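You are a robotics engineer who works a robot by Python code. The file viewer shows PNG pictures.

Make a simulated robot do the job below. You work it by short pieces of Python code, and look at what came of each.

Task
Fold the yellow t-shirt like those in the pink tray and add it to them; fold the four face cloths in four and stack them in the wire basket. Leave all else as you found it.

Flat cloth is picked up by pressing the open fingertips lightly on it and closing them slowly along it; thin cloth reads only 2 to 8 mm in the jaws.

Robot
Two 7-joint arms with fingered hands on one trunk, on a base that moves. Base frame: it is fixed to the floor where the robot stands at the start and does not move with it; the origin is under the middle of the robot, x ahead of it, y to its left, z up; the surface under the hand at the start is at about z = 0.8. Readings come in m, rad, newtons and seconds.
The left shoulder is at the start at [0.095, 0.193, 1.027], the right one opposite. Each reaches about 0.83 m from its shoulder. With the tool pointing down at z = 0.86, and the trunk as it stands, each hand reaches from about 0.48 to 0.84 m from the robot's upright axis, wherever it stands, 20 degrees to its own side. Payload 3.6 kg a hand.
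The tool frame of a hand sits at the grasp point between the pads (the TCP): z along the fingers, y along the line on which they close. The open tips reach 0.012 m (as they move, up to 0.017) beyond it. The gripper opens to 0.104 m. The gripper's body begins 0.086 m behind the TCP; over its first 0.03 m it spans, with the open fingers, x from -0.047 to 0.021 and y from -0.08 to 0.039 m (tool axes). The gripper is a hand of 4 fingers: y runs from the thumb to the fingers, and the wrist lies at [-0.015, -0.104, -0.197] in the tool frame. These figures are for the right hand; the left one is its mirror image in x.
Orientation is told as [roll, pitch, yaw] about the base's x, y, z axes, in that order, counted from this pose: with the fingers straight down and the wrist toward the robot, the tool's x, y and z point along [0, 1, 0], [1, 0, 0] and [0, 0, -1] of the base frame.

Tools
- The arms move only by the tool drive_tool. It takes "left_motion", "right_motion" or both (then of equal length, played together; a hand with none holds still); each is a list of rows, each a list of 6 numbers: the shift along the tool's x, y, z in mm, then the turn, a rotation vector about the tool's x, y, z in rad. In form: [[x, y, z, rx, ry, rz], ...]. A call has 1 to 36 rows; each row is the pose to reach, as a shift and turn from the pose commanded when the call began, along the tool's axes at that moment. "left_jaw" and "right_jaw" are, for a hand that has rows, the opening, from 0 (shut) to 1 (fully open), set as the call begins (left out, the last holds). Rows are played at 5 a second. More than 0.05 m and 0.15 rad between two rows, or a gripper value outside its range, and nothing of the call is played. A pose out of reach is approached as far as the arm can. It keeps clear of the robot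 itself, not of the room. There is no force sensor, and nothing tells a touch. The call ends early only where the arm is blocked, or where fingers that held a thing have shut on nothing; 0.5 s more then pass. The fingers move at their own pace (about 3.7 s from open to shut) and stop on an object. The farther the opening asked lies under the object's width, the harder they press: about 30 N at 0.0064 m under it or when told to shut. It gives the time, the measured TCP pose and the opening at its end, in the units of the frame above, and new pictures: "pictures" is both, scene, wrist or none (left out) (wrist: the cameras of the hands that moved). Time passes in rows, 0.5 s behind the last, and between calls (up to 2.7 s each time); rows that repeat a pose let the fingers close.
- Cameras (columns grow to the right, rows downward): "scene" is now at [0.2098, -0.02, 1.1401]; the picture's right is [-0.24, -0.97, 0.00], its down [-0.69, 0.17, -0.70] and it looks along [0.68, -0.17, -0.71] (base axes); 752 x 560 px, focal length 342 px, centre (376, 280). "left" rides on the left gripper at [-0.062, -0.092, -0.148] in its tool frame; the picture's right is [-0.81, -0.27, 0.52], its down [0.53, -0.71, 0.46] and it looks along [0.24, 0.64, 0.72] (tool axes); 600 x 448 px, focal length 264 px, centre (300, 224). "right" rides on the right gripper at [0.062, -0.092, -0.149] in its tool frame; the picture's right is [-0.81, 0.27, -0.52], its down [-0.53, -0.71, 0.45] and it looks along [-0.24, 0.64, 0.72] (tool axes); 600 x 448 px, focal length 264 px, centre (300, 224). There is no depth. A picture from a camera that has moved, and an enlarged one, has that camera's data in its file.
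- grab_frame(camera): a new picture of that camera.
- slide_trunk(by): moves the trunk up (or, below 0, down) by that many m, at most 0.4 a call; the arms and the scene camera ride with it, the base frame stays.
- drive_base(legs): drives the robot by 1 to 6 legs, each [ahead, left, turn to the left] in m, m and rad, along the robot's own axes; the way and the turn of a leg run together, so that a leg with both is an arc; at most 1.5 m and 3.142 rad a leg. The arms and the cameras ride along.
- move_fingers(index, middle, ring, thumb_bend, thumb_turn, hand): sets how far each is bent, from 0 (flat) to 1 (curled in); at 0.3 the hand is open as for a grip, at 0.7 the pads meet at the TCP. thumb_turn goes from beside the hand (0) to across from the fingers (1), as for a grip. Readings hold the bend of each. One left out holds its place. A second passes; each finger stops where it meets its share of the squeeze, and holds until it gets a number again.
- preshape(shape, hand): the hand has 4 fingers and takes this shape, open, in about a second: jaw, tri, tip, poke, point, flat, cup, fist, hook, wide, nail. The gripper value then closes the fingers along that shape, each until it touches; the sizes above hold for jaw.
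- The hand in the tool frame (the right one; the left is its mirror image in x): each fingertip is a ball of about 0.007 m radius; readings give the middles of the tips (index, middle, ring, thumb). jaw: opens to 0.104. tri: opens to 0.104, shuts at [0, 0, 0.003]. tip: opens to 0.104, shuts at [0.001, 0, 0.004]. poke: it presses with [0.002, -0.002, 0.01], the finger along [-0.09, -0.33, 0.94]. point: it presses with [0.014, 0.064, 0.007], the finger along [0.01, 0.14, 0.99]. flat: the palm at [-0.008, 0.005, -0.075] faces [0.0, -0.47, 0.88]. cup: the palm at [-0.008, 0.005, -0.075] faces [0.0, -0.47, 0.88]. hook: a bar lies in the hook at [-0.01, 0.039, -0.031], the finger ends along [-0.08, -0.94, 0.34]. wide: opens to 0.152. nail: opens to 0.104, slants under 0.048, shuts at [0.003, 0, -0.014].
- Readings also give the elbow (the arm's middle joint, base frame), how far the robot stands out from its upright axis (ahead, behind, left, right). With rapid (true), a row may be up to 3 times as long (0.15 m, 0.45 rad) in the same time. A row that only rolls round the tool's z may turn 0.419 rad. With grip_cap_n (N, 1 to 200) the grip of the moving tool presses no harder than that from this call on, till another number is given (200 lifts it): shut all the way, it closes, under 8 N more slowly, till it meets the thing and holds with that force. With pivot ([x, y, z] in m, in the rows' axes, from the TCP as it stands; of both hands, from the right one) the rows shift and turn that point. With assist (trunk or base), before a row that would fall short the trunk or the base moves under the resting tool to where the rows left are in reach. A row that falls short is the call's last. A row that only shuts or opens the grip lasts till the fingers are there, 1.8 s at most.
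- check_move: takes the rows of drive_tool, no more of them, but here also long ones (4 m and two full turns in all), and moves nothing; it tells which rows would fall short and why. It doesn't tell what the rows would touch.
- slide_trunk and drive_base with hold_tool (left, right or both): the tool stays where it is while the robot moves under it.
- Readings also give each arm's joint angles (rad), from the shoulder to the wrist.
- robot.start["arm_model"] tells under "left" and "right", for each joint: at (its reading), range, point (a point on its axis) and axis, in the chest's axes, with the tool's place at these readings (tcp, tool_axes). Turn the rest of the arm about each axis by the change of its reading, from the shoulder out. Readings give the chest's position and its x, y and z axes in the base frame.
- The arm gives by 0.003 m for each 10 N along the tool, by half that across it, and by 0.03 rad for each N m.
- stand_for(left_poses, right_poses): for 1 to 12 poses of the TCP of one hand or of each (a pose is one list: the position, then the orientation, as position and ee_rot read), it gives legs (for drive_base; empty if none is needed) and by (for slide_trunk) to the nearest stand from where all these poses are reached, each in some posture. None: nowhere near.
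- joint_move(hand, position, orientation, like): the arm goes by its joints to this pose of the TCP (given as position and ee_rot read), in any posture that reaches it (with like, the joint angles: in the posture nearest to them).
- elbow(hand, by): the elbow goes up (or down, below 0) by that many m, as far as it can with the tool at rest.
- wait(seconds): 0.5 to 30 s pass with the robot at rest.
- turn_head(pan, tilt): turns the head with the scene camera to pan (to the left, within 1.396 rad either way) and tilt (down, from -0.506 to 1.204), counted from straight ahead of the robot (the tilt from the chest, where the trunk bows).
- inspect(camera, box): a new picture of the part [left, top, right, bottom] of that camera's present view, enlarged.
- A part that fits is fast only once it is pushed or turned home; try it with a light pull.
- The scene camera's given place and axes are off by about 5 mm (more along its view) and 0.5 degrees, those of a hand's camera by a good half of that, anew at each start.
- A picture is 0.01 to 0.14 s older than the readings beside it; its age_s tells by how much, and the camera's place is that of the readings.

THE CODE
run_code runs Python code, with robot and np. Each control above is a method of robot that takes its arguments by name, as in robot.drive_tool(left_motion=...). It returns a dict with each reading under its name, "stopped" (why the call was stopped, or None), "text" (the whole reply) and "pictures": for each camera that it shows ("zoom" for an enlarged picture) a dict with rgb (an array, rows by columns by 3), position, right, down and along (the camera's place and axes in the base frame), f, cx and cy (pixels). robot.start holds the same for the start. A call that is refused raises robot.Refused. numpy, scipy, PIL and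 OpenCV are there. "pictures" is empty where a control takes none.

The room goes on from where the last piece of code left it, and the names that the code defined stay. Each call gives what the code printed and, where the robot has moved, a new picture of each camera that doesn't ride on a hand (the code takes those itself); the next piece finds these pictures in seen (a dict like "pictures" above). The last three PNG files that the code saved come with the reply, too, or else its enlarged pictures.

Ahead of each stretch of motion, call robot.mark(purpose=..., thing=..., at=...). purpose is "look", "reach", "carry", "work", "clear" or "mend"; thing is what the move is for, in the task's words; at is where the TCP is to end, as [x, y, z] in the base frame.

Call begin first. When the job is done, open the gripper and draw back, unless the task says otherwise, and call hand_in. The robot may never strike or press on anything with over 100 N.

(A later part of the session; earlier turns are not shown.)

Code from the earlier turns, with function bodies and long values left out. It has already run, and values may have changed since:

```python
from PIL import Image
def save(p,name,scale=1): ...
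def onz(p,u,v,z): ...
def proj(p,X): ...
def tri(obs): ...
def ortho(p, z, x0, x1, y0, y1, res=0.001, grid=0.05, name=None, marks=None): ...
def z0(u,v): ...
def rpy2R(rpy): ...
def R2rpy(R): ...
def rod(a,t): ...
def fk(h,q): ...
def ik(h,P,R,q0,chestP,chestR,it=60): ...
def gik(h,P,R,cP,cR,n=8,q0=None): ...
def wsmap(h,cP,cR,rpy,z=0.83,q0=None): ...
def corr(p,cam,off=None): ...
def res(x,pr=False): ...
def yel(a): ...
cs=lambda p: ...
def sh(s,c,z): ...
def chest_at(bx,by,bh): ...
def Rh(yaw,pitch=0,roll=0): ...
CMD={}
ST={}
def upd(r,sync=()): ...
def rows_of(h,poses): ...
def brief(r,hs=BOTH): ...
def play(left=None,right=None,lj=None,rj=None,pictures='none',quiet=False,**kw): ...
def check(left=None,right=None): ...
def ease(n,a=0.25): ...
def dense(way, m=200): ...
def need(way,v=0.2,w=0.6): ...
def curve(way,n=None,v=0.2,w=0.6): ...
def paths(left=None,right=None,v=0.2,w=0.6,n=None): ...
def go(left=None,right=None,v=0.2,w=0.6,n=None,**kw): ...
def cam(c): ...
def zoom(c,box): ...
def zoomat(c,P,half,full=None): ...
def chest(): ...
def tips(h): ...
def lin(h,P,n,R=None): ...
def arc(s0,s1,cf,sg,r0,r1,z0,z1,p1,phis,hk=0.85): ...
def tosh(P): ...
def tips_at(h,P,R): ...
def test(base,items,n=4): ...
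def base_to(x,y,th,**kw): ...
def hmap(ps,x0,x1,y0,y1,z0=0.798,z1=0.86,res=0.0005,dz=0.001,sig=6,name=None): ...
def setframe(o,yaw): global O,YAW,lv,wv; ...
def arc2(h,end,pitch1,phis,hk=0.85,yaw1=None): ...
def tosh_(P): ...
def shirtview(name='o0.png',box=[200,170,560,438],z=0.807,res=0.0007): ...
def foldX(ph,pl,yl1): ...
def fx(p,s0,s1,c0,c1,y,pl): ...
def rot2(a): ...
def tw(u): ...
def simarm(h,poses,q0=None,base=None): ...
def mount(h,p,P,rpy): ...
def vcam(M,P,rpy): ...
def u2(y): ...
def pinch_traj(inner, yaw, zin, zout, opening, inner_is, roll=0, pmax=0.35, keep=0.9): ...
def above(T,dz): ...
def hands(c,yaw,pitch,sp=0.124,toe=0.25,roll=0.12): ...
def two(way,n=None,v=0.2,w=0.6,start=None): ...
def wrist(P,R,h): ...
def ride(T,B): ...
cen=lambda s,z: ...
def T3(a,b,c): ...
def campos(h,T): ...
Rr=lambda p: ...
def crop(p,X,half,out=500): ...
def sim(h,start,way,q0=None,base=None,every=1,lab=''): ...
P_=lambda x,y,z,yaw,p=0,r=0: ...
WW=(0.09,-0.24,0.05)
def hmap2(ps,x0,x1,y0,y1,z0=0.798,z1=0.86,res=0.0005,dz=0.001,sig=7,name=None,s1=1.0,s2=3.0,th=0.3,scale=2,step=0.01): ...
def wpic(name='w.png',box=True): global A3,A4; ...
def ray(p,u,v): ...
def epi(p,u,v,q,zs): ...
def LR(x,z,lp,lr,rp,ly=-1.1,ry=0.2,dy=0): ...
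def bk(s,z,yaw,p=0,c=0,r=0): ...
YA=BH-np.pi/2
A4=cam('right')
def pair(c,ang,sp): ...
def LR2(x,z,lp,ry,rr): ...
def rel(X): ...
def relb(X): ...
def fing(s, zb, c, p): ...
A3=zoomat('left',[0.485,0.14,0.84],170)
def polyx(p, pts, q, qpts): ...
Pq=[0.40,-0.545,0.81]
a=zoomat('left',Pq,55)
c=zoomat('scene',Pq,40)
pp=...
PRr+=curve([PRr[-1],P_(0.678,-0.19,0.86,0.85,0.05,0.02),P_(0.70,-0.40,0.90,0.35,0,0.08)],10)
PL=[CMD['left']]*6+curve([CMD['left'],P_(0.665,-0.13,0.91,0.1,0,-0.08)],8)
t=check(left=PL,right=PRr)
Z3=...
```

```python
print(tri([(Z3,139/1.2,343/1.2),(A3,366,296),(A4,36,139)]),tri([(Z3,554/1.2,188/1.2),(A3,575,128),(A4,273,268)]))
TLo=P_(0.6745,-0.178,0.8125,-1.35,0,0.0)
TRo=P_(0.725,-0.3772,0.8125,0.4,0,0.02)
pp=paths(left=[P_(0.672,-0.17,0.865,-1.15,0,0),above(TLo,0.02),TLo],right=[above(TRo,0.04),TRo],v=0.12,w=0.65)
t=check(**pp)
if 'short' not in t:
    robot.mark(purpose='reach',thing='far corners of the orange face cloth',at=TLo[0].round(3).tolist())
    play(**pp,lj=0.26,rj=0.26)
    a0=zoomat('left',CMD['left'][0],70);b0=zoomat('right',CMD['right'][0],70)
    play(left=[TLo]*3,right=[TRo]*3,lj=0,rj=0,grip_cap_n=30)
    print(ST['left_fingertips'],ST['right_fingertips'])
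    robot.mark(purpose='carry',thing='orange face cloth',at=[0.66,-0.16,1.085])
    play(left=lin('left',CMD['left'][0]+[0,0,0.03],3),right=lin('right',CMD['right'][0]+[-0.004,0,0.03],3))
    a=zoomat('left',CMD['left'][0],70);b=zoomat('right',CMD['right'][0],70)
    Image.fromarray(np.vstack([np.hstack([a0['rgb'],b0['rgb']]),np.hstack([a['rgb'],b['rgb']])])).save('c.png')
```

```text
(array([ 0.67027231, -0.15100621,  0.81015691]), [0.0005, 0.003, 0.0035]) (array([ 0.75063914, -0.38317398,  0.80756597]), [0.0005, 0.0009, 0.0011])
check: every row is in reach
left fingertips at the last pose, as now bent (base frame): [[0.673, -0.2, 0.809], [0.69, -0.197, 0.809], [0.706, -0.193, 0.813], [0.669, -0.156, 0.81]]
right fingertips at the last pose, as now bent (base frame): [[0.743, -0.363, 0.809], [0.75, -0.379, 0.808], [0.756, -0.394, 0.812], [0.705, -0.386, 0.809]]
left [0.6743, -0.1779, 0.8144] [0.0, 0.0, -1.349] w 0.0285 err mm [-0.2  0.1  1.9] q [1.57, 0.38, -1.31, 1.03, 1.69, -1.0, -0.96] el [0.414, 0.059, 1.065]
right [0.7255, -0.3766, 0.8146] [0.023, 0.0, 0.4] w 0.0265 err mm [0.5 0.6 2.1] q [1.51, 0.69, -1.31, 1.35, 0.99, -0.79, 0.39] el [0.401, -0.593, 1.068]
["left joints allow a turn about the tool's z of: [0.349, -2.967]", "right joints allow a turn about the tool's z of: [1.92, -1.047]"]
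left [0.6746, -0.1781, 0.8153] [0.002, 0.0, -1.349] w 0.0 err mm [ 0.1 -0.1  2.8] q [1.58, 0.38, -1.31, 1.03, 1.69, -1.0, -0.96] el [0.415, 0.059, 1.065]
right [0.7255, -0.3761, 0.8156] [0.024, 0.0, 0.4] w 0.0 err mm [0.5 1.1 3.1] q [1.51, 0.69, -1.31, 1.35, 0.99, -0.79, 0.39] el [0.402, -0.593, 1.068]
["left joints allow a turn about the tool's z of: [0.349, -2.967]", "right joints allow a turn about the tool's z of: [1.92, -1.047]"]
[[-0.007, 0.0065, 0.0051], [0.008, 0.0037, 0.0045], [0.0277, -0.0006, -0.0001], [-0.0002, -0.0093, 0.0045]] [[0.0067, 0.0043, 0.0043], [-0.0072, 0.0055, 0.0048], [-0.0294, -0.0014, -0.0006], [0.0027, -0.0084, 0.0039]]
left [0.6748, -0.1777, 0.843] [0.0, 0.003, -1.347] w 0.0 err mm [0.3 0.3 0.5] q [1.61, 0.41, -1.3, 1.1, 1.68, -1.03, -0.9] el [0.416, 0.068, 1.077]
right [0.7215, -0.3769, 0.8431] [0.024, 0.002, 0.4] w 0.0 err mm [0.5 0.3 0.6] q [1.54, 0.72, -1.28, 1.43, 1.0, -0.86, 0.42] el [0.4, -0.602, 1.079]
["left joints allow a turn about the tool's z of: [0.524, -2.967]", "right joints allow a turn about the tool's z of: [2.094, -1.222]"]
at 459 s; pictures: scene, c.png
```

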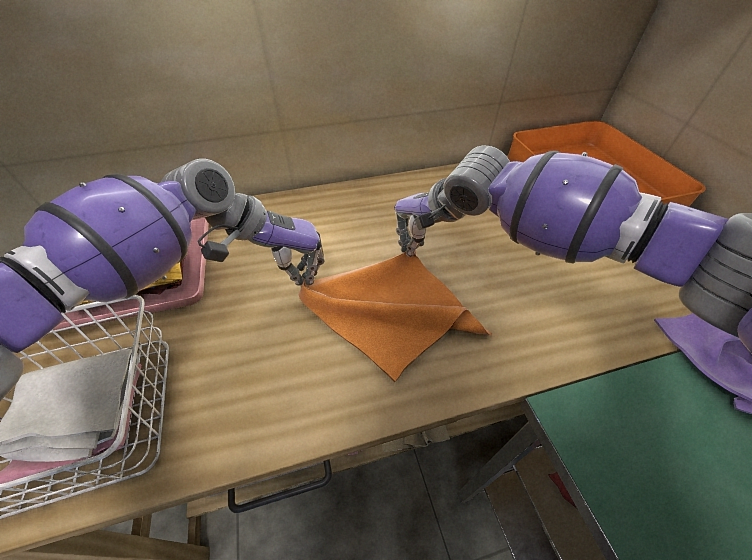

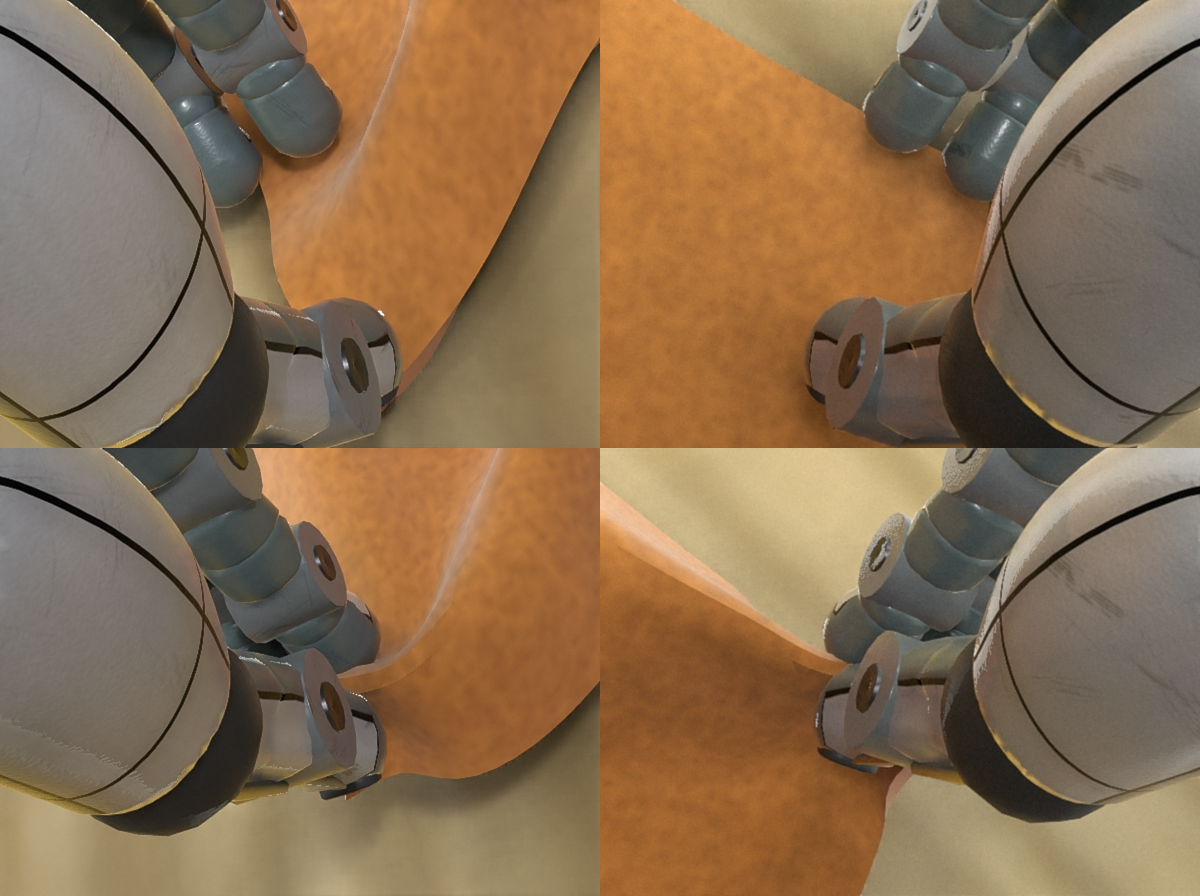

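```python
pp=paths(left=[P_(0.668,-0.172,0.95,-1.25,-0.15,0.25),P_(0.67,-0.165,1.09,-1.1,-0.3,0.45)],right=[P_(0.69,-0.375,0.96,0.3,-0.15,0.06),P_(0.67,-0.369,1.085,0.15,-0.35,0.1)],v=0.15,w=0.6)
print([round(float(np.linalg.norm(a[0]-b[0])),3) for a,b in zip(pp['left'],pp['right'])])
t=check(**pp)
if 'short' not in t:
    play(**pp)
    wpic(box=False)
    Z3=zoomat('scene',[0.67,-0.265,0.96],130);save(Z3,'z3.png',1.2)
```

```text
[0.205, 0.205, 0.205, 0.205, 0.205, 0.205, 0.205, 0.205, 0.204, 0.204, 0.204]
check: every row is in reach
left fingertips at the last pose, as now bent (base frame): [[0.67, -0.174, 1.085], [0.68, -0.164, 1.091], [0.69, -0.149, 1.102], [0.668, -0.157, 1.084]]
right fingertips at the last pose, as now bent (base frame): [[0.675, -0.36, 1.083], [0.678, -0.374, 1.081], [0.674, -0.396, 1.082], [0.664, -0.366, 1.079]]
left [0.67, -0.1642, 1.0902] [0.452, -0.298, -1.1] w 0.0 err mm [0.  0.8 0.2] q [1.84, 0.78, -1.18, 1.92, 1.11, -0.9, -0.03] el [0.375, 0.168, 1.157]
right [0.67, -0.3686, 1.0857] [0.098, -0.344, 0.154] w 0.0 err mm [0.  0.4 0.7] q [1.72, 0.97, -1.05, 2.09, 0.8, -1.22, 1.0] el [0.368, -0.662, 1.146]
["left joints allow a turn about the tool's z of: [3.142, -1.745]", "right joints allow a turn about the tool's z of: [2.094, -3.665]"]
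at 462 s; pictures: scene, w.png, z3.png
```

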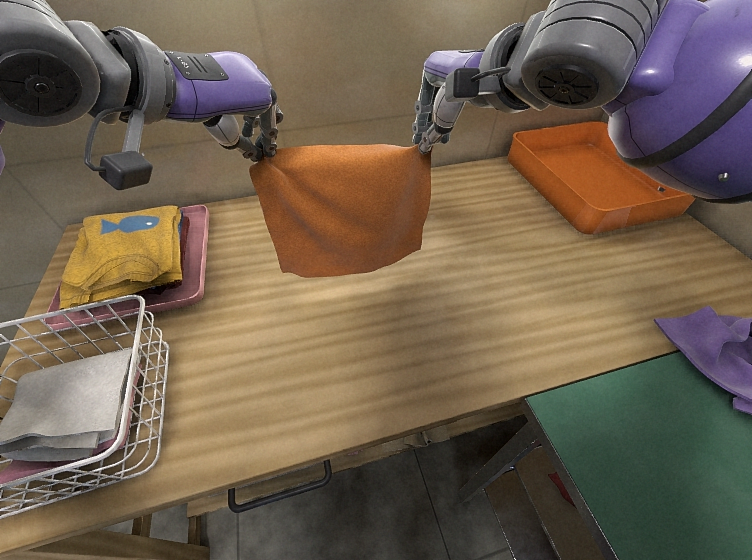

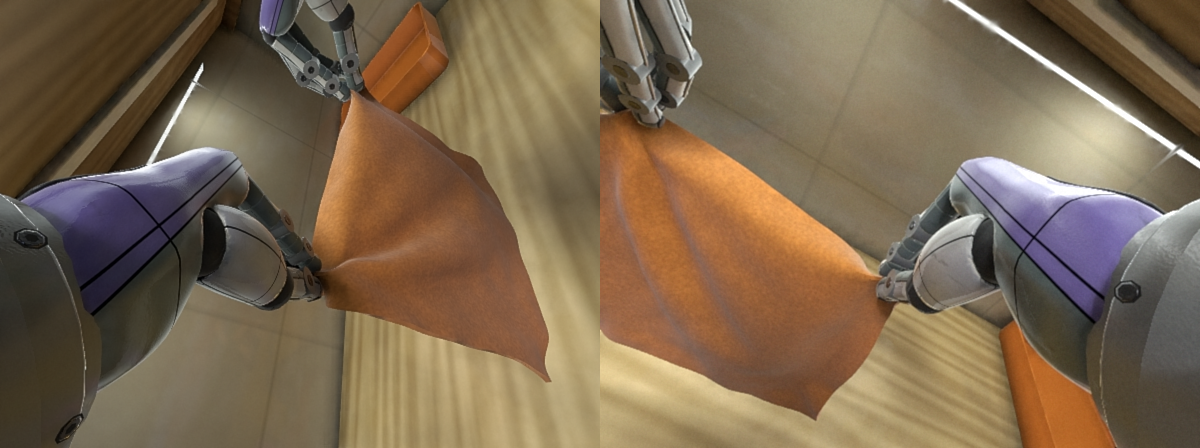

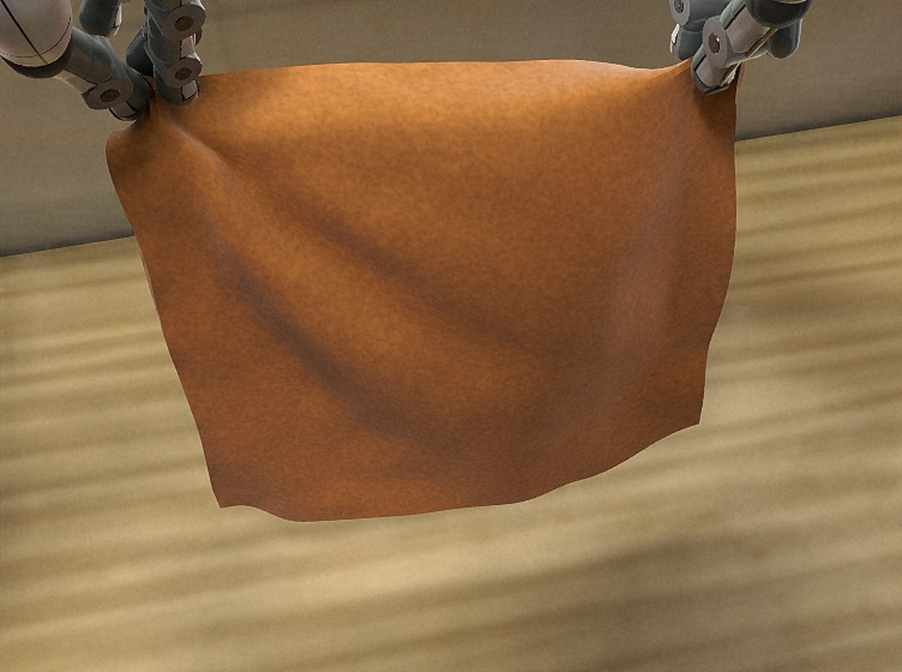

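```python
yl,yr=-0.165,-0.369
def LR(x,z,lp,lr,rp,ly=-1.1,ry=0.15,dz=0.004): return (P_(x,yl,z+dz,ly,lp,lr),P_(x,yr,z,ry,rp,0.1))
W=two([LR(0.705,1.047,-0.3,0.45,-0.35),LR(0.652,0.997,-0.3,0.5,-0.35),LR(0.582,0.945,-0.3,0.45,-0.3),LR(0.542,0.915,-0.25,0.35,-0.12)],v=0.12)
t=check(**W)
if 'short' not in t:
    robot.mark(purpose='work',thing='orange face cloth',at=[0.542,yl,0.919])
    play(**W)
    wpic(box=False)
    Z3=zoomat('scene',[0.62,-0.265,0.84],130);save(Z3,'z3.png',1.2)
```

```text
check: every row is in reach
left fingertips at the last pose, as now bent (base frame): [[0.541, -0.174, 0.914], [0.552, -0.165, 0.919], [0.564, -0.15, 0.929], [0.539, -0.157, 0.914]]
right fingertips at the last pose, as now bent (base frame): [[0.546, -0.36, 0.911], [0.549, -0.374, 0.91], [0.546, -0.396, 0.912], [0.535, -0.366, 0.911]]
left [0.542, -0.1643, 0.919] [0.349, -0.244, -1.099] w 0.0 err mm [0.  0.7 0. ] q [1.4, 0.96, -1.29, 2.28, 0.62, -0.79, 0.25] el [0.303, 0.204, 1.078]
right [0.5422, -0.3681, 0.915] [0.101, -0.122, 0.148] w 0.0 err mm [ 0.2  0.9 -0. ] q [1.36, 1.11, -1.22, 2.4, 0.51, -1.22, 1.27] el [0.311, -0.689, 1.097]
["left joints allow a turn about the tool's z of: [4.538, -2.443]", "right joints allow a turn about the tool's z of: [1.571, -4.189]"]
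at 468 s; pictures: scene, w.png, z3.png
```

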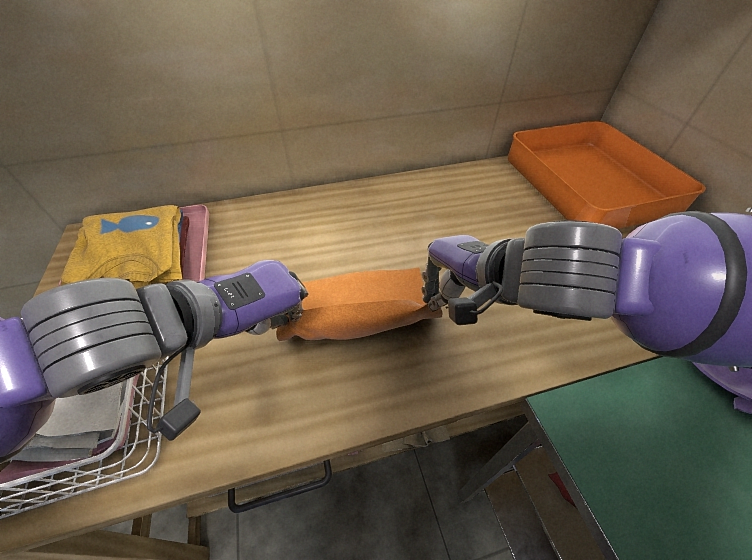

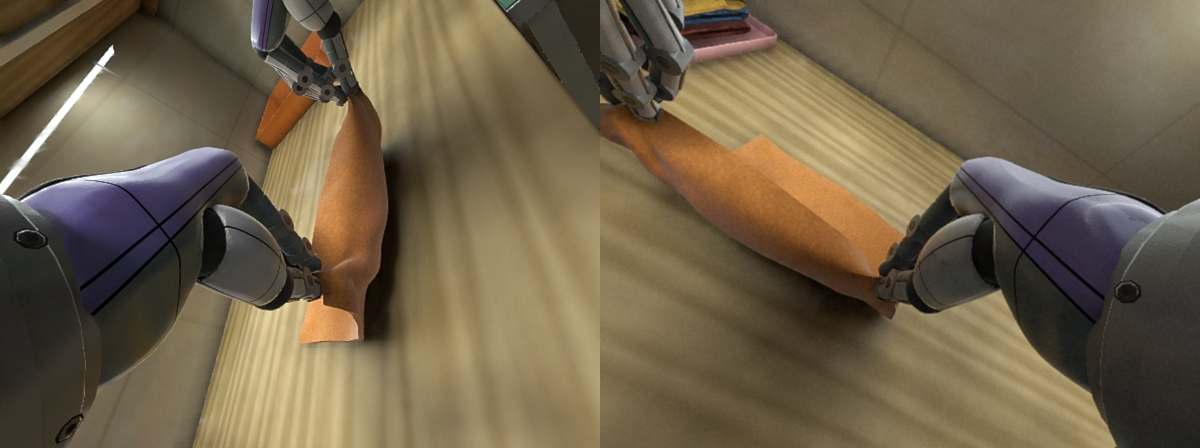

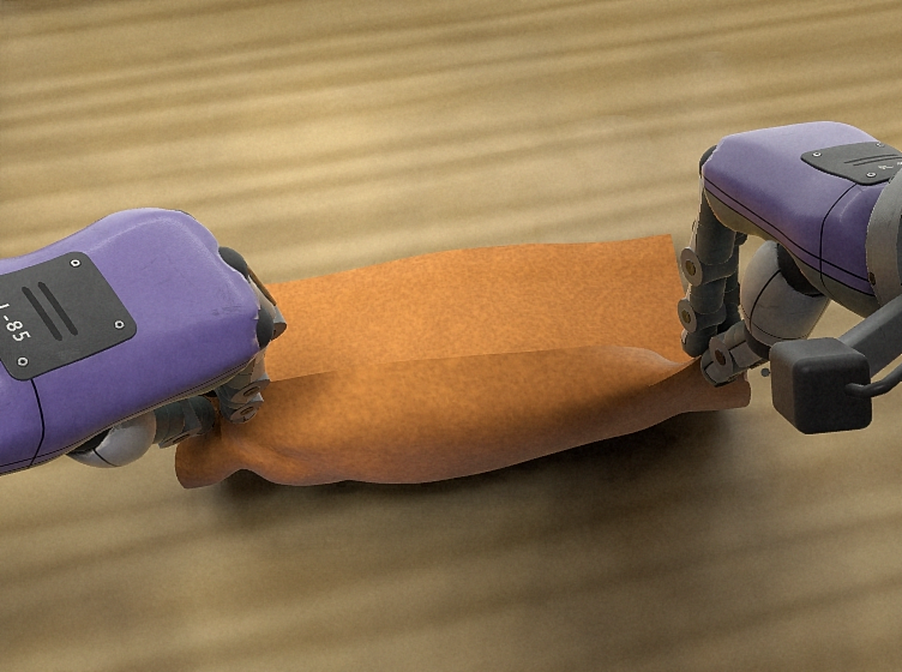

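```python
print('FL',tri([(A3,299,343),(A4,161,135)]),onz(A4,161,135,0.806))
print('FR',onz(Z3,670/1.2,235/1.2,0.806), [onz(Z3,u/1.2,v/1.2,0.806).round(3) for u,v in[(270,285),(380,264),(500,246),(600,243),(678,300)]])
print([onz(A3,u,v,0.806).round(3) for u,v in[(330,341),(355,340)]])
```

```text
FL (array([ 0.7003216 , -0.13639673,  0.80575724]), [0.0006, 0.0006]) [ 0.69917166 -0.13715277  0.806     ]
FR [ 0.70107491 -0.39620275  0.806     ] [array([ 0.698, -0.172,  0.806]), array([ 0.704, -0.232,  0.806]), array([ 0.707, -0.3  ,  0.806]), array([ 0.701, -0.356,  0.806]), array([ 0.654, -0.389,  0.806])]
[array([ 0.641, -0.141,  0.806]), array([ 0.604, -0.144,  0.806])]
at 468 s; pictures: none, as the robot has not moved
```

```python
W=paths(left=[P_(0.618,-0.170,0.899,-1.2,-0.22,0.15),P_(0.664,-0.173,0.861,-1.3,-0.15,0.0),P_(0.683,-0.174,0.828,-1.4,-0.15,-0.03)],
        right=[P_(0.610,-0.372,0.893,0.1,0.05,0.1),P_(0.649,-0.375,0.858,0.05,0.08,0.08),P_(0.665,-0.376,0.829,0.0,0.0,0.05)],v=0.1)
t=check(**W)
if 'short' not in t:
    robot.mark(purpose='work',thing='orange face cloth',at=[0.683,-0.174,0.828])
    play(**W)
    wpic(box=False)
    Z3=zoomat('scene',[0.64,-0.275,0.82],110);save(Z3,'z3.png',1.2)
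```

```text
check: every row is in reach
left fingertips at the last pose, as now bent (base frame): [[0.677, -0.182, 0.825], [0.691, -0.177, 0.824], [0.71, -0.168, 0.828], [0.681, -0.166, 0.823]]
right fingertips at the last pose, as now bent (base frame): [[0.67, -0.368, 0.824], [0.67, -0.382, 0.824], [0.664, -0.404, 0.828], [0.658, -0.372, 0.825]]
left [0.6831, -0.1733, 0.8288] [-0.03, -0.15, -1.396] w 0.0 err mm [0.1 0.7 0.8] q [1.58, 0.38, -1.3, 0.91, 1.95, -1.03, -1.22] el [0.416, 0.0601, 1.068]
right [0.665, -0.3755, 0.8296] [0.052, 0.002, 0.002] w 0.0 err mm [0.  0.5 0.6] q [1.41, 0.79, -1.27, 1.75, 0.58, -1.12, 1.12] el [0.375, -0.62, 1.059]
["left joints allow a turn about the tool's z of: [0.349, -0.524]", "right joints allow a turn about the tool's z of: [2.269, -2.269]"]
at 470 s; pictures: scene, w.png, z3.png
```

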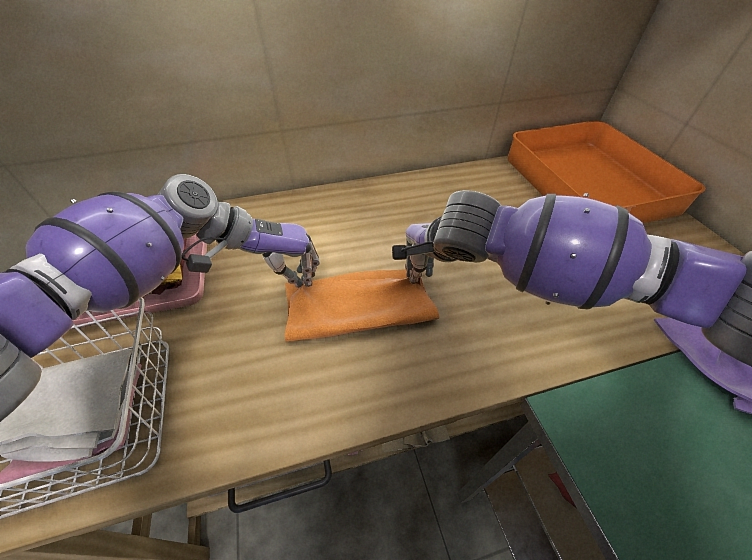

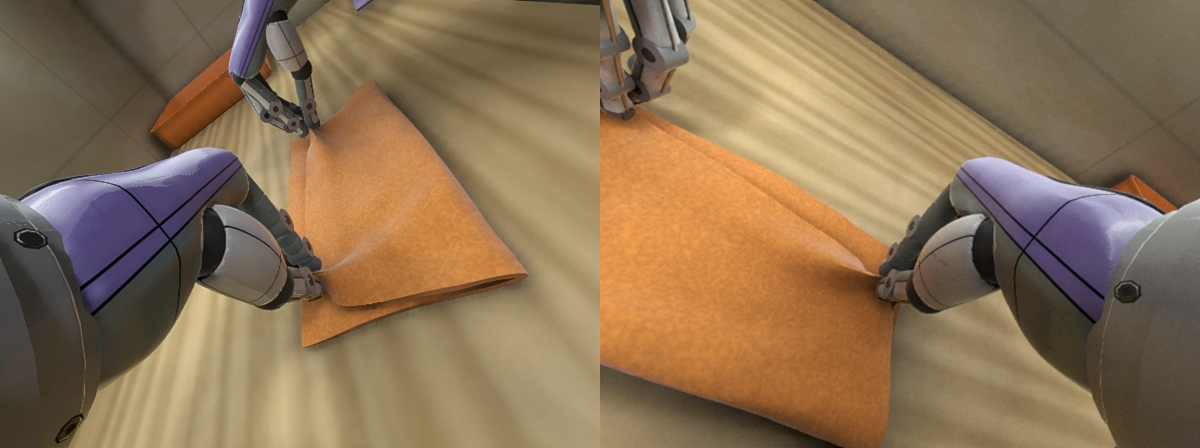

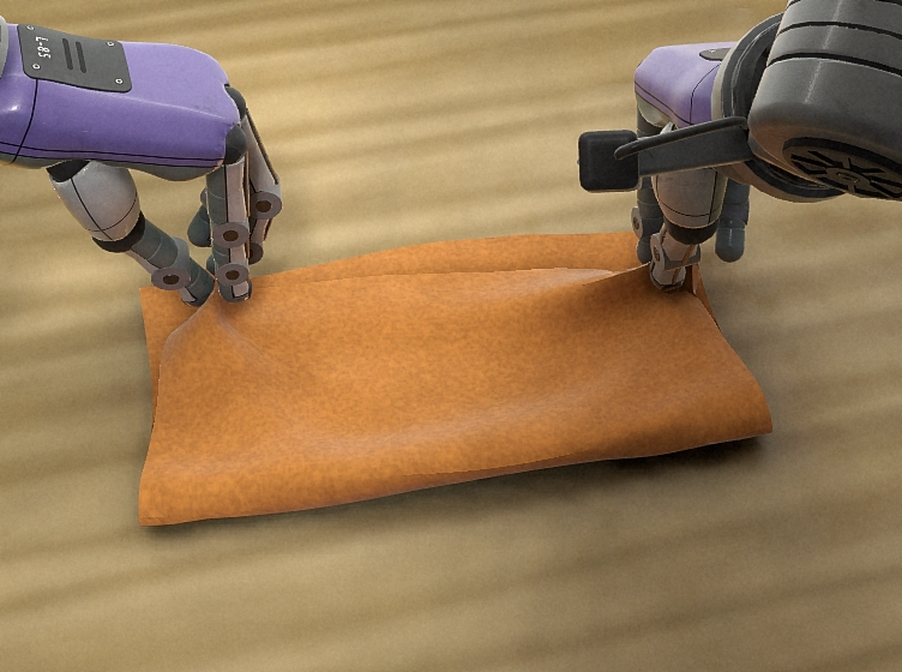

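```python
import inspect as _i
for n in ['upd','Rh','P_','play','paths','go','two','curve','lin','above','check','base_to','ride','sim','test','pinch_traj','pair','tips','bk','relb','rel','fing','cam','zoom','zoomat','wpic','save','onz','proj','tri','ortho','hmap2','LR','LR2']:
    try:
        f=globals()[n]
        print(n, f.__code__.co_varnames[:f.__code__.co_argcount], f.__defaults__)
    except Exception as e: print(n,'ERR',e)
print(CMD)
print(ST.keys())
p=cam('scene'); save(p,'s.png',1.5)
```

```text
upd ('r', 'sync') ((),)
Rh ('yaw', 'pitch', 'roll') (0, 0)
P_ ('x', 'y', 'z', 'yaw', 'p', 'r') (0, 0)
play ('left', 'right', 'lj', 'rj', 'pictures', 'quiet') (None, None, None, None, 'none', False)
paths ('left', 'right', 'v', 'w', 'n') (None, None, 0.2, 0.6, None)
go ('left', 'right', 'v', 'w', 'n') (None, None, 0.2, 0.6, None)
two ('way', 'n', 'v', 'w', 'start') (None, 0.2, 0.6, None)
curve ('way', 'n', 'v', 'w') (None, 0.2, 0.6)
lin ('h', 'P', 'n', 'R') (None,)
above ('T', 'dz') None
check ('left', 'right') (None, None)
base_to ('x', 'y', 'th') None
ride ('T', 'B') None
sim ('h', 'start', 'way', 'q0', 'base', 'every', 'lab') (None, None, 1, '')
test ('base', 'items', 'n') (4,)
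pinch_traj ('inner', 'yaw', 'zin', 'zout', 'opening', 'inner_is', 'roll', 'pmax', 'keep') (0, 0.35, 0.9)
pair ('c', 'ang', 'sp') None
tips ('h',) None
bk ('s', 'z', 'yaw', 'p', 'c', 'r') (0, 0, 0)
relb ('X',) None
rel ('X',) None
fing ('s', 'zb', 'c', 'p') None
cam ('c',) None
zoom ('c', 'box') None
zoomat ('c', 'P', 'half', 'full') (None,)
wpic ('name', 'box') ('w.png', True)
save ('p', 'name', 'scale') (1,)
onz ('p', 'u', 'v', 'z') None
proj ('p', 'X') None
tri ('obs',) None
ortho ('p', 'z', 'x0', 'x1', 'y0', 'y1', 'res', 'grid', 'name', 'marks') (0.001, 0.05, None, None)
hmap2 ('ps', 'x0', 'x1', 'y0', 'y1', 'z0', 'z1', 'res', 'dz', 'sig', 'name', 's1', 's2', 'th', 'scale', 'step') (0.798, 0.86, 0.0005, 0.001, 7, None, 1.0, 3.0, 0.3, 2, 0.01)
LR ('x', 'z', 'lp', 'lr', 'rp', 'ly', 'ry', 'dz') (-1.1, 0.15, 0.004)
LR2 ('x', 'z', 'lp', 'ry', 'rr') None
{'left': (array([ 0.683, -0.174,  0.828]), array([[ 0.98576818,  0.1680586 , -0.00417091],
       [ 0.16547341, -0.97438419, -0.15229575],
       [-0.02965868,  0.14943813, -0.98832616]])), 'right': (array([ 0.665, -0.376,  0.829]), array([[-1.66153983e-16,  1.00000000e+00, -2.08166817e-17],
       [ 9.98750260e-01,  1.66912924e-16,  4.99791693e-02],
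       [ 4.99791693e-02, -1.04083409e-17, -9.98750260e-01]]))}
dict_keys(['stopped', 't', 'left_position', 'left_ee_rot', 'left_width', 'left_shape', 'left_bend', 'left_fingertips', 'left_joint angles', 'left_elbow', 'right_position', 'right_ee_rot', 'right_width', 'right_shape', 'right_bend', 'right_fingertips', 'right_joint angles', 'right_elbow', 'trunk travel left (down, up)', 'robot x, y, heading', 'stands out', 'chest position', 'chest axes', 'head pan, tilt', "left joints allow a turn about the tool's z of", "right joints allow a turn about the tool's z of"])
at 470 s; pictures: s.png
```

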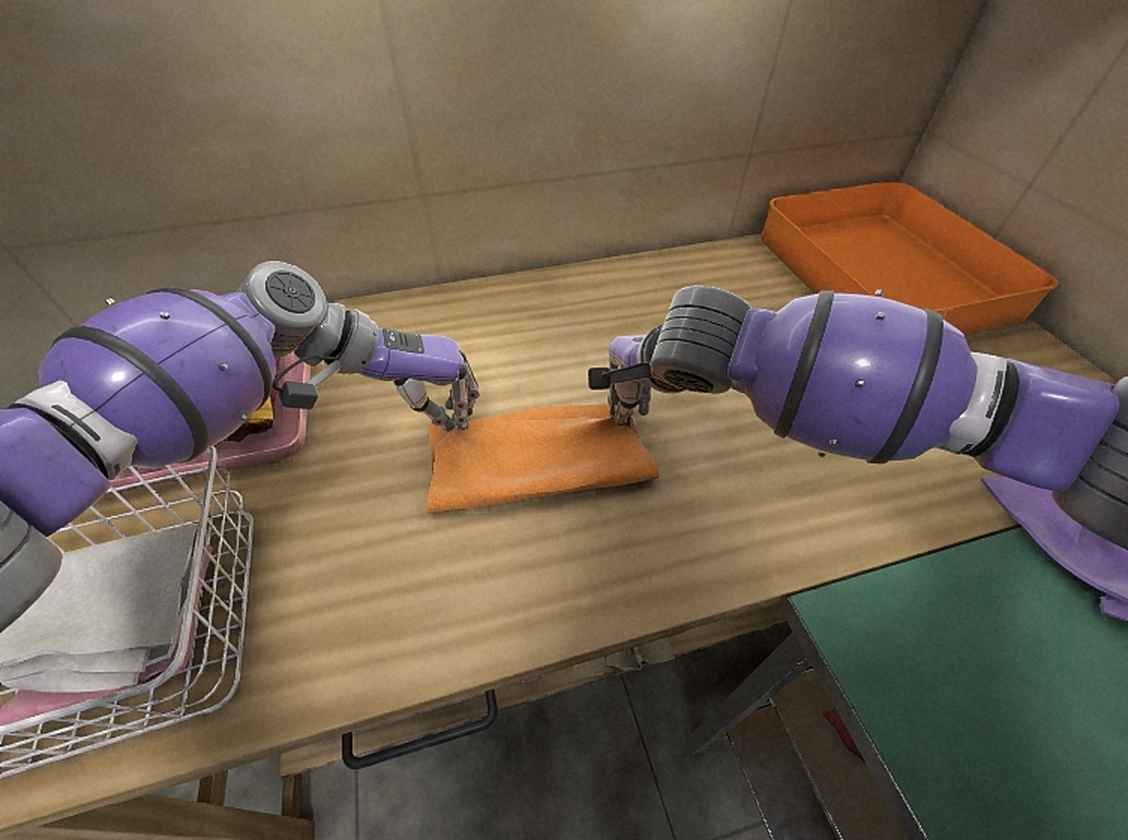

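```python
robot.mark(purpose='clear',thing='orange face cloth',at=[0.675,-0.174,0.885])
L=CMD['left'];R=CMD['right']
r=play(left=[L]*3,right=[R]*3,lj=0.3,rj=0.3)
L1=above(L,0.03);R1=above(R,0.03)
L2=P_(0.672,-0.185,0.895,-1.45,-0.1,0);R2=P_(0.655,-0.40,0.90,-0.05,0,0.05)
r=go(left=[L1,L2],right=[R1,R2],v=0.12)
p=cam('scene')
ortho(p,0.81,0.48,0.78,-0.46,-0.06,res=0.0005,name='o.png')
wpic(box=False)
```

```text
left [0.683, -0.1734, 0.8283] [-0.03, -0.148, -1.396] w 0.032 err mm [0.  0.6 0.3] q [1.58, 0.38, -1.3, 0.91, 1.94, -1.03, -1.22] el [0.415, 0.06, 1.068]
right [0.6649, -0.3756, 0.8293] [0.051, 0.002, 0.0] w 0.0324 err mm [-0.1  0.4  0.3] q [1.41, 0.79, -1.27, 1.75, 0.58, -1.12, 1.12] el [0.375, -0.62, 1.059]
["left joints allow a turn about the tool's z of: [0.349, -0.524]", "right joints allow a turn about the tool's z of: [2.269, -2.269]"]
left [0.6716, -0.1851, 0.8953] [0.004, -0.101, -1.45] w 0.032 err mm [-0.4 -0.1  0.3] q [1.71, 0.46, -1.35, 1.14, 1.89, -1.06, -1.02] el [0.42, 0.082, 1.104]
right [0.6552, -0.3993, 0.9005] [0.052, -0.002, -0.045] w 0.0324 err mm [0.2 0.7 0.5] q [1.49, 0.89, -1.18, 1.9, 0.7, -1.27, 1.12] el [0.367, -0.644, 1.088]
["left joints allow a turn about the tool's z of: [0.524, -3.316]", "right joints allow a turn about the tool's z of: [2.269, -3.316]"]
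at 474 s; pictures: scene, o.png, w.png
```

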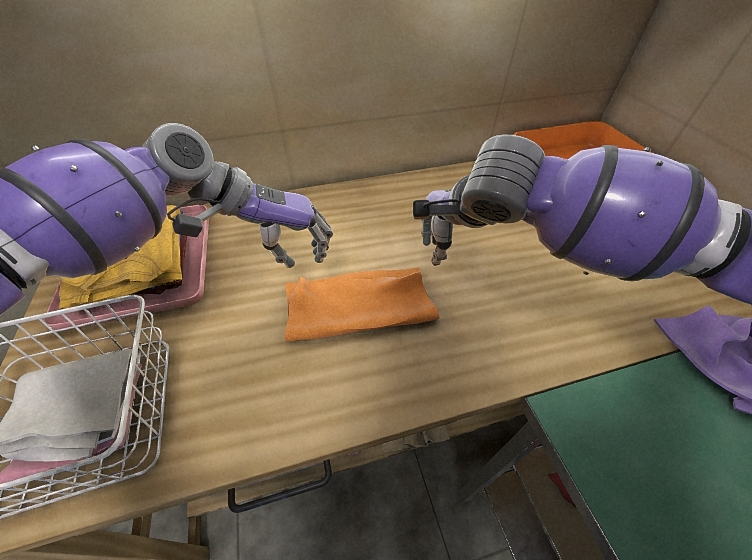

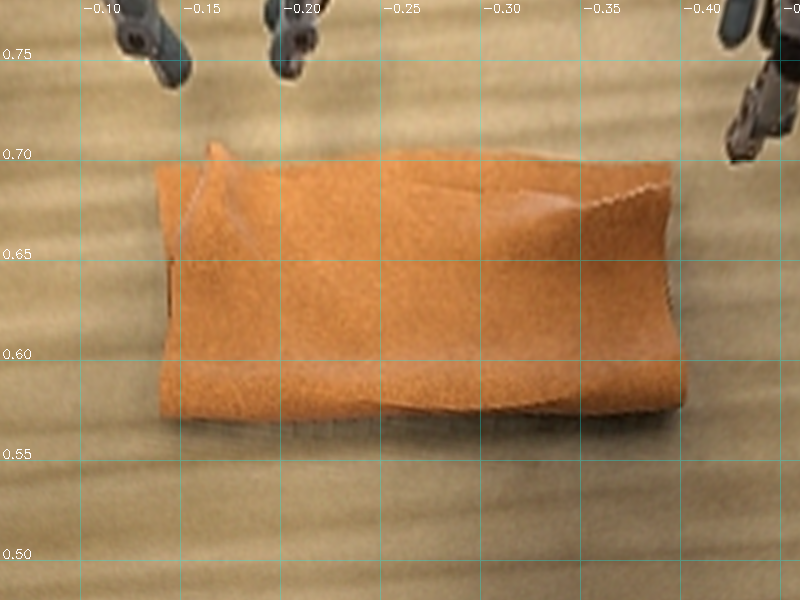

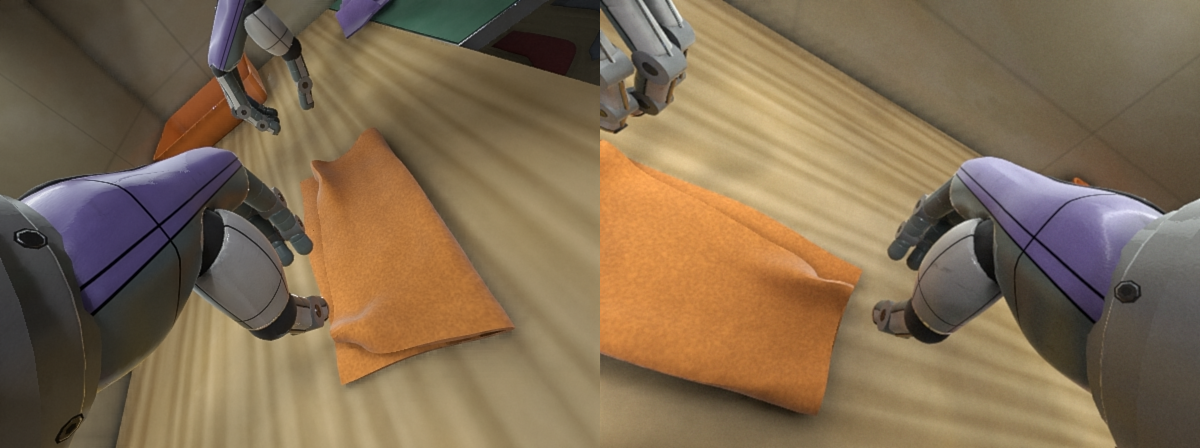

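```python
ps=cam('scene')
z=zoomat('scene',[0.64,-0.27,0.81],90)
save(z,'z.png',1.2)
wpic(box=False)
hmap2([z,A3,A4],0.54,0.74,-0.44,-0.10,res=0.001,z0=0.798,z1=0.85,scale=3,step=0.01,name='h.png')
```

```text
at 474 s; pictures: z.png, w.png
```

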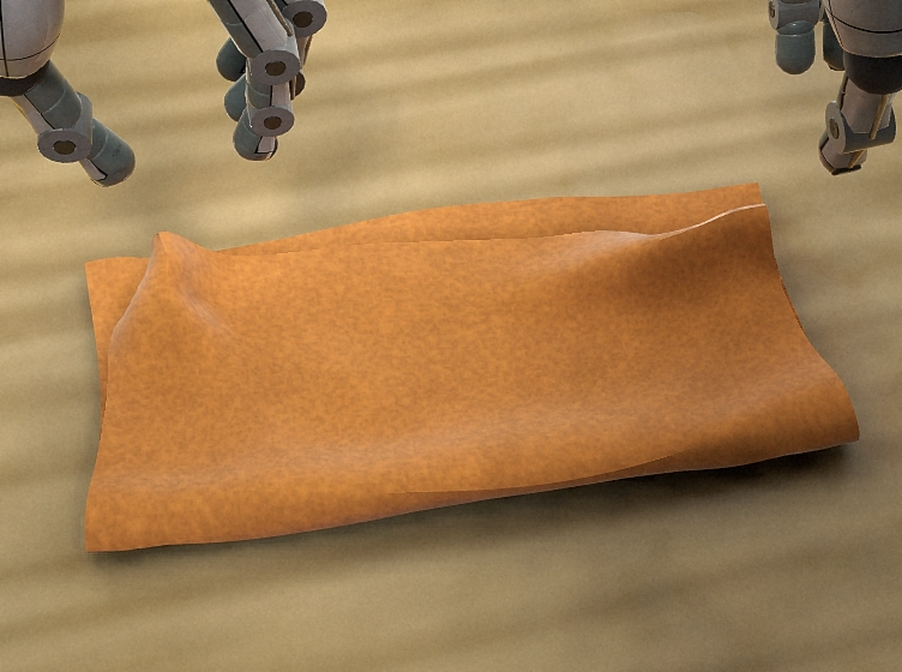

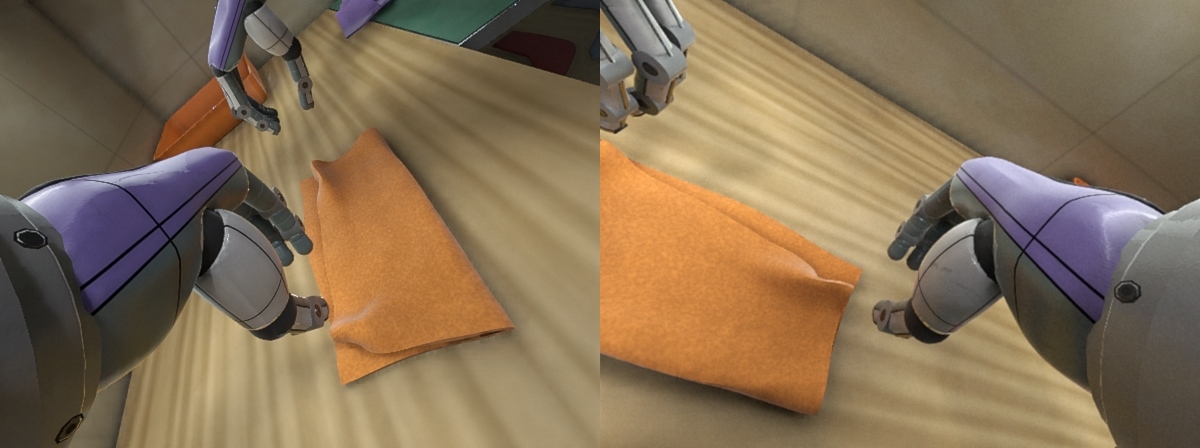

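```python
from PIL import Image
H=hmap2([z,A3,A4],0.54,0.74,-0.44,-0.10,res=0.001,z0=0.798,z1=0.85,scale=3,step=0.01,name='h.png')
print(type(H))
zl=zoom('left',[270,110,530,400]); save(zl,'zl.png',1)
zr=zoom('right',[0,130,290,430]); save(zr,'zr.png',1)
print(tri([(z,766/1.2,206/1.2),(A4,255,286),(A3,314,160)]))
print(tri([(z,160/1.2,233/1.2),(A3,331,327)]))
print(tri([(z,759/1.2,183/1.2),(A4,261,270),(A3,301,181)]))
print(tri([(z,86/1.2,262/1.2),(A3,343,384)]))
print(tri([(z,88/1.2,550/1.2),(A3,514,328)]))
print(tri([(z,858/1.2,437/1.2),(A3,372,128),(A4,216,414)]))
```

```text
<class 'tuple'>
(array([ 0.66523916, -0.38793002,  0.8338676 ]), [0.0006, 0.0023, 0.0029])
(array([ 0.68583384, -0.16940521,  0.83498857]), [0.0004, 0.0004])
(array([ 0.69778315, -0.39441006,  0.80978658]), [0.0014, 0.0011, 0.0004])
(array([ 0.69939184, -0.13639597,  0.80669158]), [0.0011, 0.0011])
(array([ 0.57301417, -0.13989519,  0.80894239]), [0.0008, 0.0008])
(array([ 0.57665502, -0.4006407 ,  0.81573861]), [0.0023, 0.0039, 0.0018])
at 474 s; pictures: zl.png, zr.png
```

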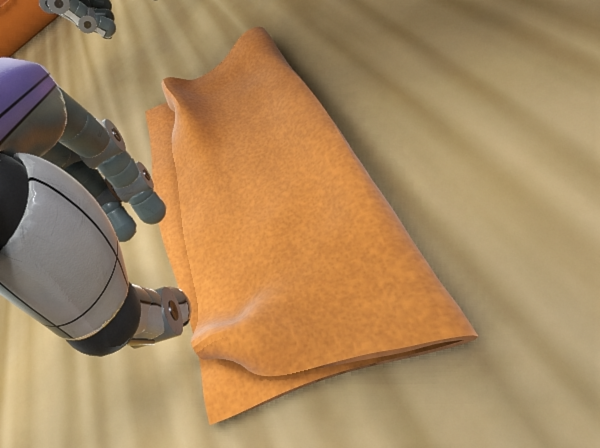

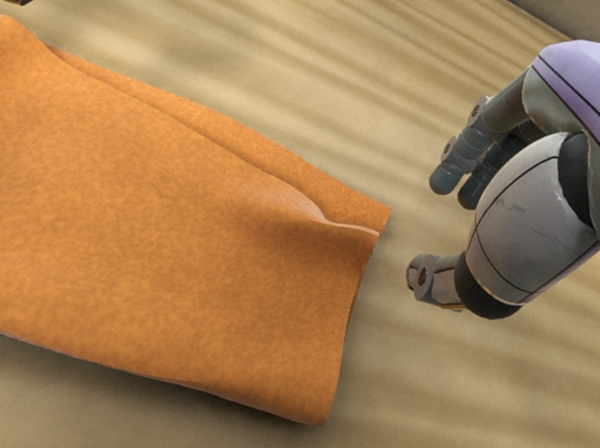

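```python
Tm=P_(0.628,-0.259,0.8155,-1.565)
top=0.856
cc=-0.008
wayA=[above(Tm,0.155),P_(0.58,-0.10,1.06,-1.5,0.1),bk(-0.05,1.06,YA,0.2,cc),bk(-0.064,top+0.127,YA,0.25,cc)]+[bk(s,top+dz,YA,p_,cc) for s,dz,p_ in [(-0.06,0.116,0.38),(-0.035,0.104,0.42),(0,0.081,0.4),(0.03,0.052,0.25),(0.046,0.025,0.08)]]+[bk(0.05,top+0.035,YA,-0.2,cc),bk(0.03,top+0.12,YA,-0.1,cc)]
for T in wayA: print(np.round(T[0],3))
sim('left',CMD['left'],[above(Tm,0.05),Tm]+wayA,every=3)
print(check(left=[above(Tm,0.05),Tm]+wayA))
```

```text
[ 0.628 -0.259  0.97 ]
[ 0.58 -0.1   1.06]
[0.48 0.19 1.06]
[0.478 0.204 0.983]
[0.479 0.2   0.972]
[0.482 0.176 0.96 ]
[0.487 0.141 0.937]
[0.491 0.111 0.908]
[0.493 0.095 0.881]
[0.494 0.091 0.891]
[0.491 0.111 0.976]
 l [ 0.628 -0.259  0.866] [ 0.    0.   -1.56] maxerr 0.0001 q [ 1.71  0.32 -1.46  1.23  1.77 -1.01 -0.88] el [0.433 0.042 1.098] minelz 1.098
 l [ 0.628 -0.259  0.816] [ 0.    0.   -1.56] maxerr 0.0001 q [ 1.63  0.28 -1.47  1.12  1.76 -0.96 -0.97] el [0.427 0.03  1.074] minelz 1.074
 l [ 0.628 -0.259  0.97 ] [ 0.    0.   -1.56] maxerr 0.0005 q [ 1.88  0.36 -1.41  1.32  1.83 -1.14 -0.74] el [0.441 0.053 1.151] minelz 1.077
 l [ 0.58 -0.1   1.06] [-0.   0.1 -1.5] maxerr 0.0003 q [ 2.03  0.79 -1.34  1.65  1.93 -1.38 -0.68] el [0.376 0.169 1.199] minelz 1.153
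 l [0.48 0.19 1.06] [ 0.    0.2  -1.43] maxerr 0.0003 q [ 2.02  1.42 -1.29  1.6   2.01 -1.7  -1.21] el [0.207 0.264 1.198] minelz 1.197
 l [0.478 0.204 0.983] [ 0.    0.25 -1.43] maxerr 0.0002 q [ 1.89  1.45 -1.38  1.63  1.94 -1.51 -1.31] el [0.197 0.266 1.187] minelz 1.187
 l [0.479 0.2   0.972] [ 0.    0.38 -1.43] maxerr 0.0001 q [ 1.89  1.43 -1.4   1.72  1.8  -1.5  -1.2 ] el [0.203 0.265 1.185] minelz 1.185
 l [0.482 0.176 0.96 ] [-0.    0.42 -1.43] maxerr 0.0000 q [ 1.87  1.39 -1.42  1.79  1.74 -1.47 -1.09] el [0.214 0.262 1.182] minelz 1.182
 l [0.487 0.141 0.937] [ 0.    0.4  -1.43] maxerr 0.0000 q [ 1.84  1.35 -1.45  1.84  1.72 -1.39 -1.01] el [0.227 0.259 1.176] minelz 1.176
 l [0.491 0.111 0.908] [ 0.    0.25 -1.43] maxerr 0.0001 q [ 1.76  1.34 -1.46  1.82  1.82 -1.23 -1.08] el [0.228 0.258 1.167] minelz 1.167
 l [0.493 0.095 0.881] [ 0.    0.08 -1.43] maxerr 0.0002 q [ 1.66  1.34 -1.47  1.75  2.   -1.1  -1.26] el [0.225 0.258 1.158] minelz 1.158
 l [0.494 0.091 0.891] [ 0.   -0.2  -1.43] maxerr 0.0004 q [ 1.57  1.37 -1.43  1.61  2.37 -1.12 -1.59] el [0.215 0.26  1.154] minelz 1.154
 l [0.491 0.111 0.976] [ 0.   -0.1  -1.43] maxerr 0.0003 q [ 1.75  1.43 -1.35  1.69  2.25 -1.3  -1.35] el [0.201 0.265 1.177] minelz 1.155
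check: every row is in reach
left fingertips at the last pose, as now bent (base frame): [[0.488, 0.087, 0.975], [0.505, 0.09, 0.975], [0.522, 0.092, 0.979], [0.488, 0.135, 0.971]]
every row is in reach
left fingertips at the last pose, as now bent (base frame): [[0.488, 0.087, 0.975], [0.505, 0.09, 0.975], [0.522, 0.092, 0.979], [0.488, 0.135, 0.971]]
at 474 s; pictures: scene
```

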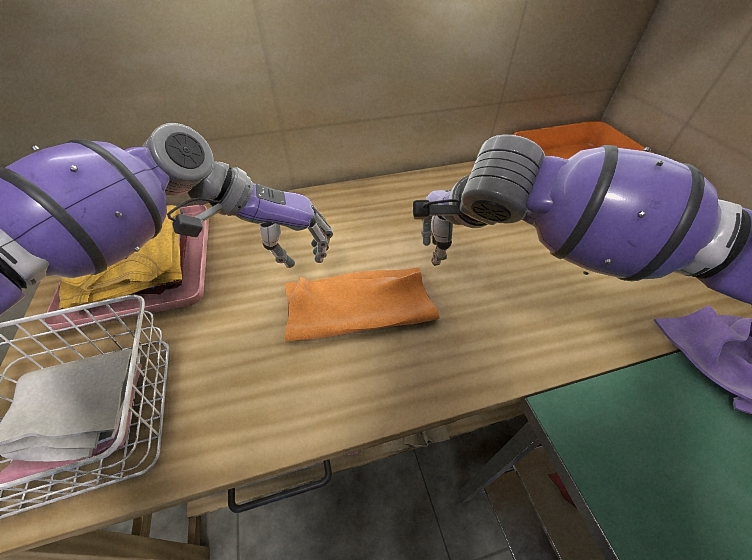

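```python
robot.mark(purpose='reach',thing='orange face cloth',at=[float(v) for v in Tm[0]])
RW=P_(0.60,-0.60,0.93,-0.3,0,0)
r=go(left=[above(Tm,0.05),above(Tm,0.015),Tm],right=[P_(0.64,-0.47,0.92,-0.15,0,0.02),RW],v=0.14,lj=0.62) if False else None
pl=paths(left=[above(Tm,0.05),above(Tm,0.015),Tm],right=[P_(0.64,-0.47,0.92,-0.15,0,0.02),RW],v=0.16)
print(type(pl), len(pl), [len(x) for x in pl] if isinstance(pl,(tuple,list)) else {k:len(v) for k,v in pl.items()})
```

```text
<class 'dict'> 2 {'left': 9, 'right': 9}
at 474 s; pictures: none, as the robot has not moved
```

```python
r=play(left=pl['left'],right=pl['right'],lj=0.62)
robot.mark(purpose='work',thing='orange face cloth',at=[0.628,-0.259,0.97])
r=play(left=[Tm]*4,lj=0,grip_cap_n=30)
print(ST['left_fingertips'])
r=go(left=[above(Tm,0.05),above(Tm,0.155)],v=0.12)
print(ST['left_fingertips'])
z=zoomat('scene',[0.63,-0.26,0.9],110); save(z,'z.png',1.2)
wpic(box=False)
```

```text
left [0.628, -0.2591, 0.8173] [0.002, -0.002, -1.562] w 0.0632 err mm [ 0.  -0.1  1.8] q [1.63, 0.28, -1.47, 1.13, 1.76, -0.96, -0.96] el [0.427, 0.03, 1.074]
right [0.5996, -0.5987, 0.9305] [0.002, 0.0, -0.295] w 0.0324 err mm [-0.4  1.3  0.5] q [1.41, 1.42, -1.11, 2.01, 0.86, -1.12, 1.08] el [0.247, -0.728, 1.158]
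["left joints allow a turn about the tool's z of: [0.524, -3.142]", "right joints allow a turn about the tool's z of: [2.269, -3.491]"]
left [0.6286, -0.259, 0.8177] [0.002, 0.0, -1.56] w 0.0 err mm [0.6 0.  2.2] q [1.63, 0.28, -1.47, 1.13, 1.75, -0.96, -0.96] el [0.427, 0.03, 1.074]
["left joints allow a turn about the tool's z of: [0.524, -3.142]"]
[[-0.0071, 0.0026, 0.0042], [0.0104, 0.0013, 0.0046], [0.0279, 0.0002, 0.0001], [-0.0001, -0.0173, 0.0027]]
left [0.6275, -0.2591, 0.9716] [0.0, 0.0, -1.562] w 0.0 err mm [-0.5 -0.1  1.1] q [1.88, 0.36, -1.4, 1.33, 1.82, -1.15, -0.73] el [0.441, 0.054, 1.15]
["left joints allow a turn about the tool's z of: [0.873, -3.316]"]
[[-0.0071, 0.0026, 0.0042], [0.0107, 0.0033, 0.0038], [0.0287, -0.0004, 0.0], [-0.0001, -0.0157, 0.0028]]
at 483 s; pictures: scene, z.png, w.png
```

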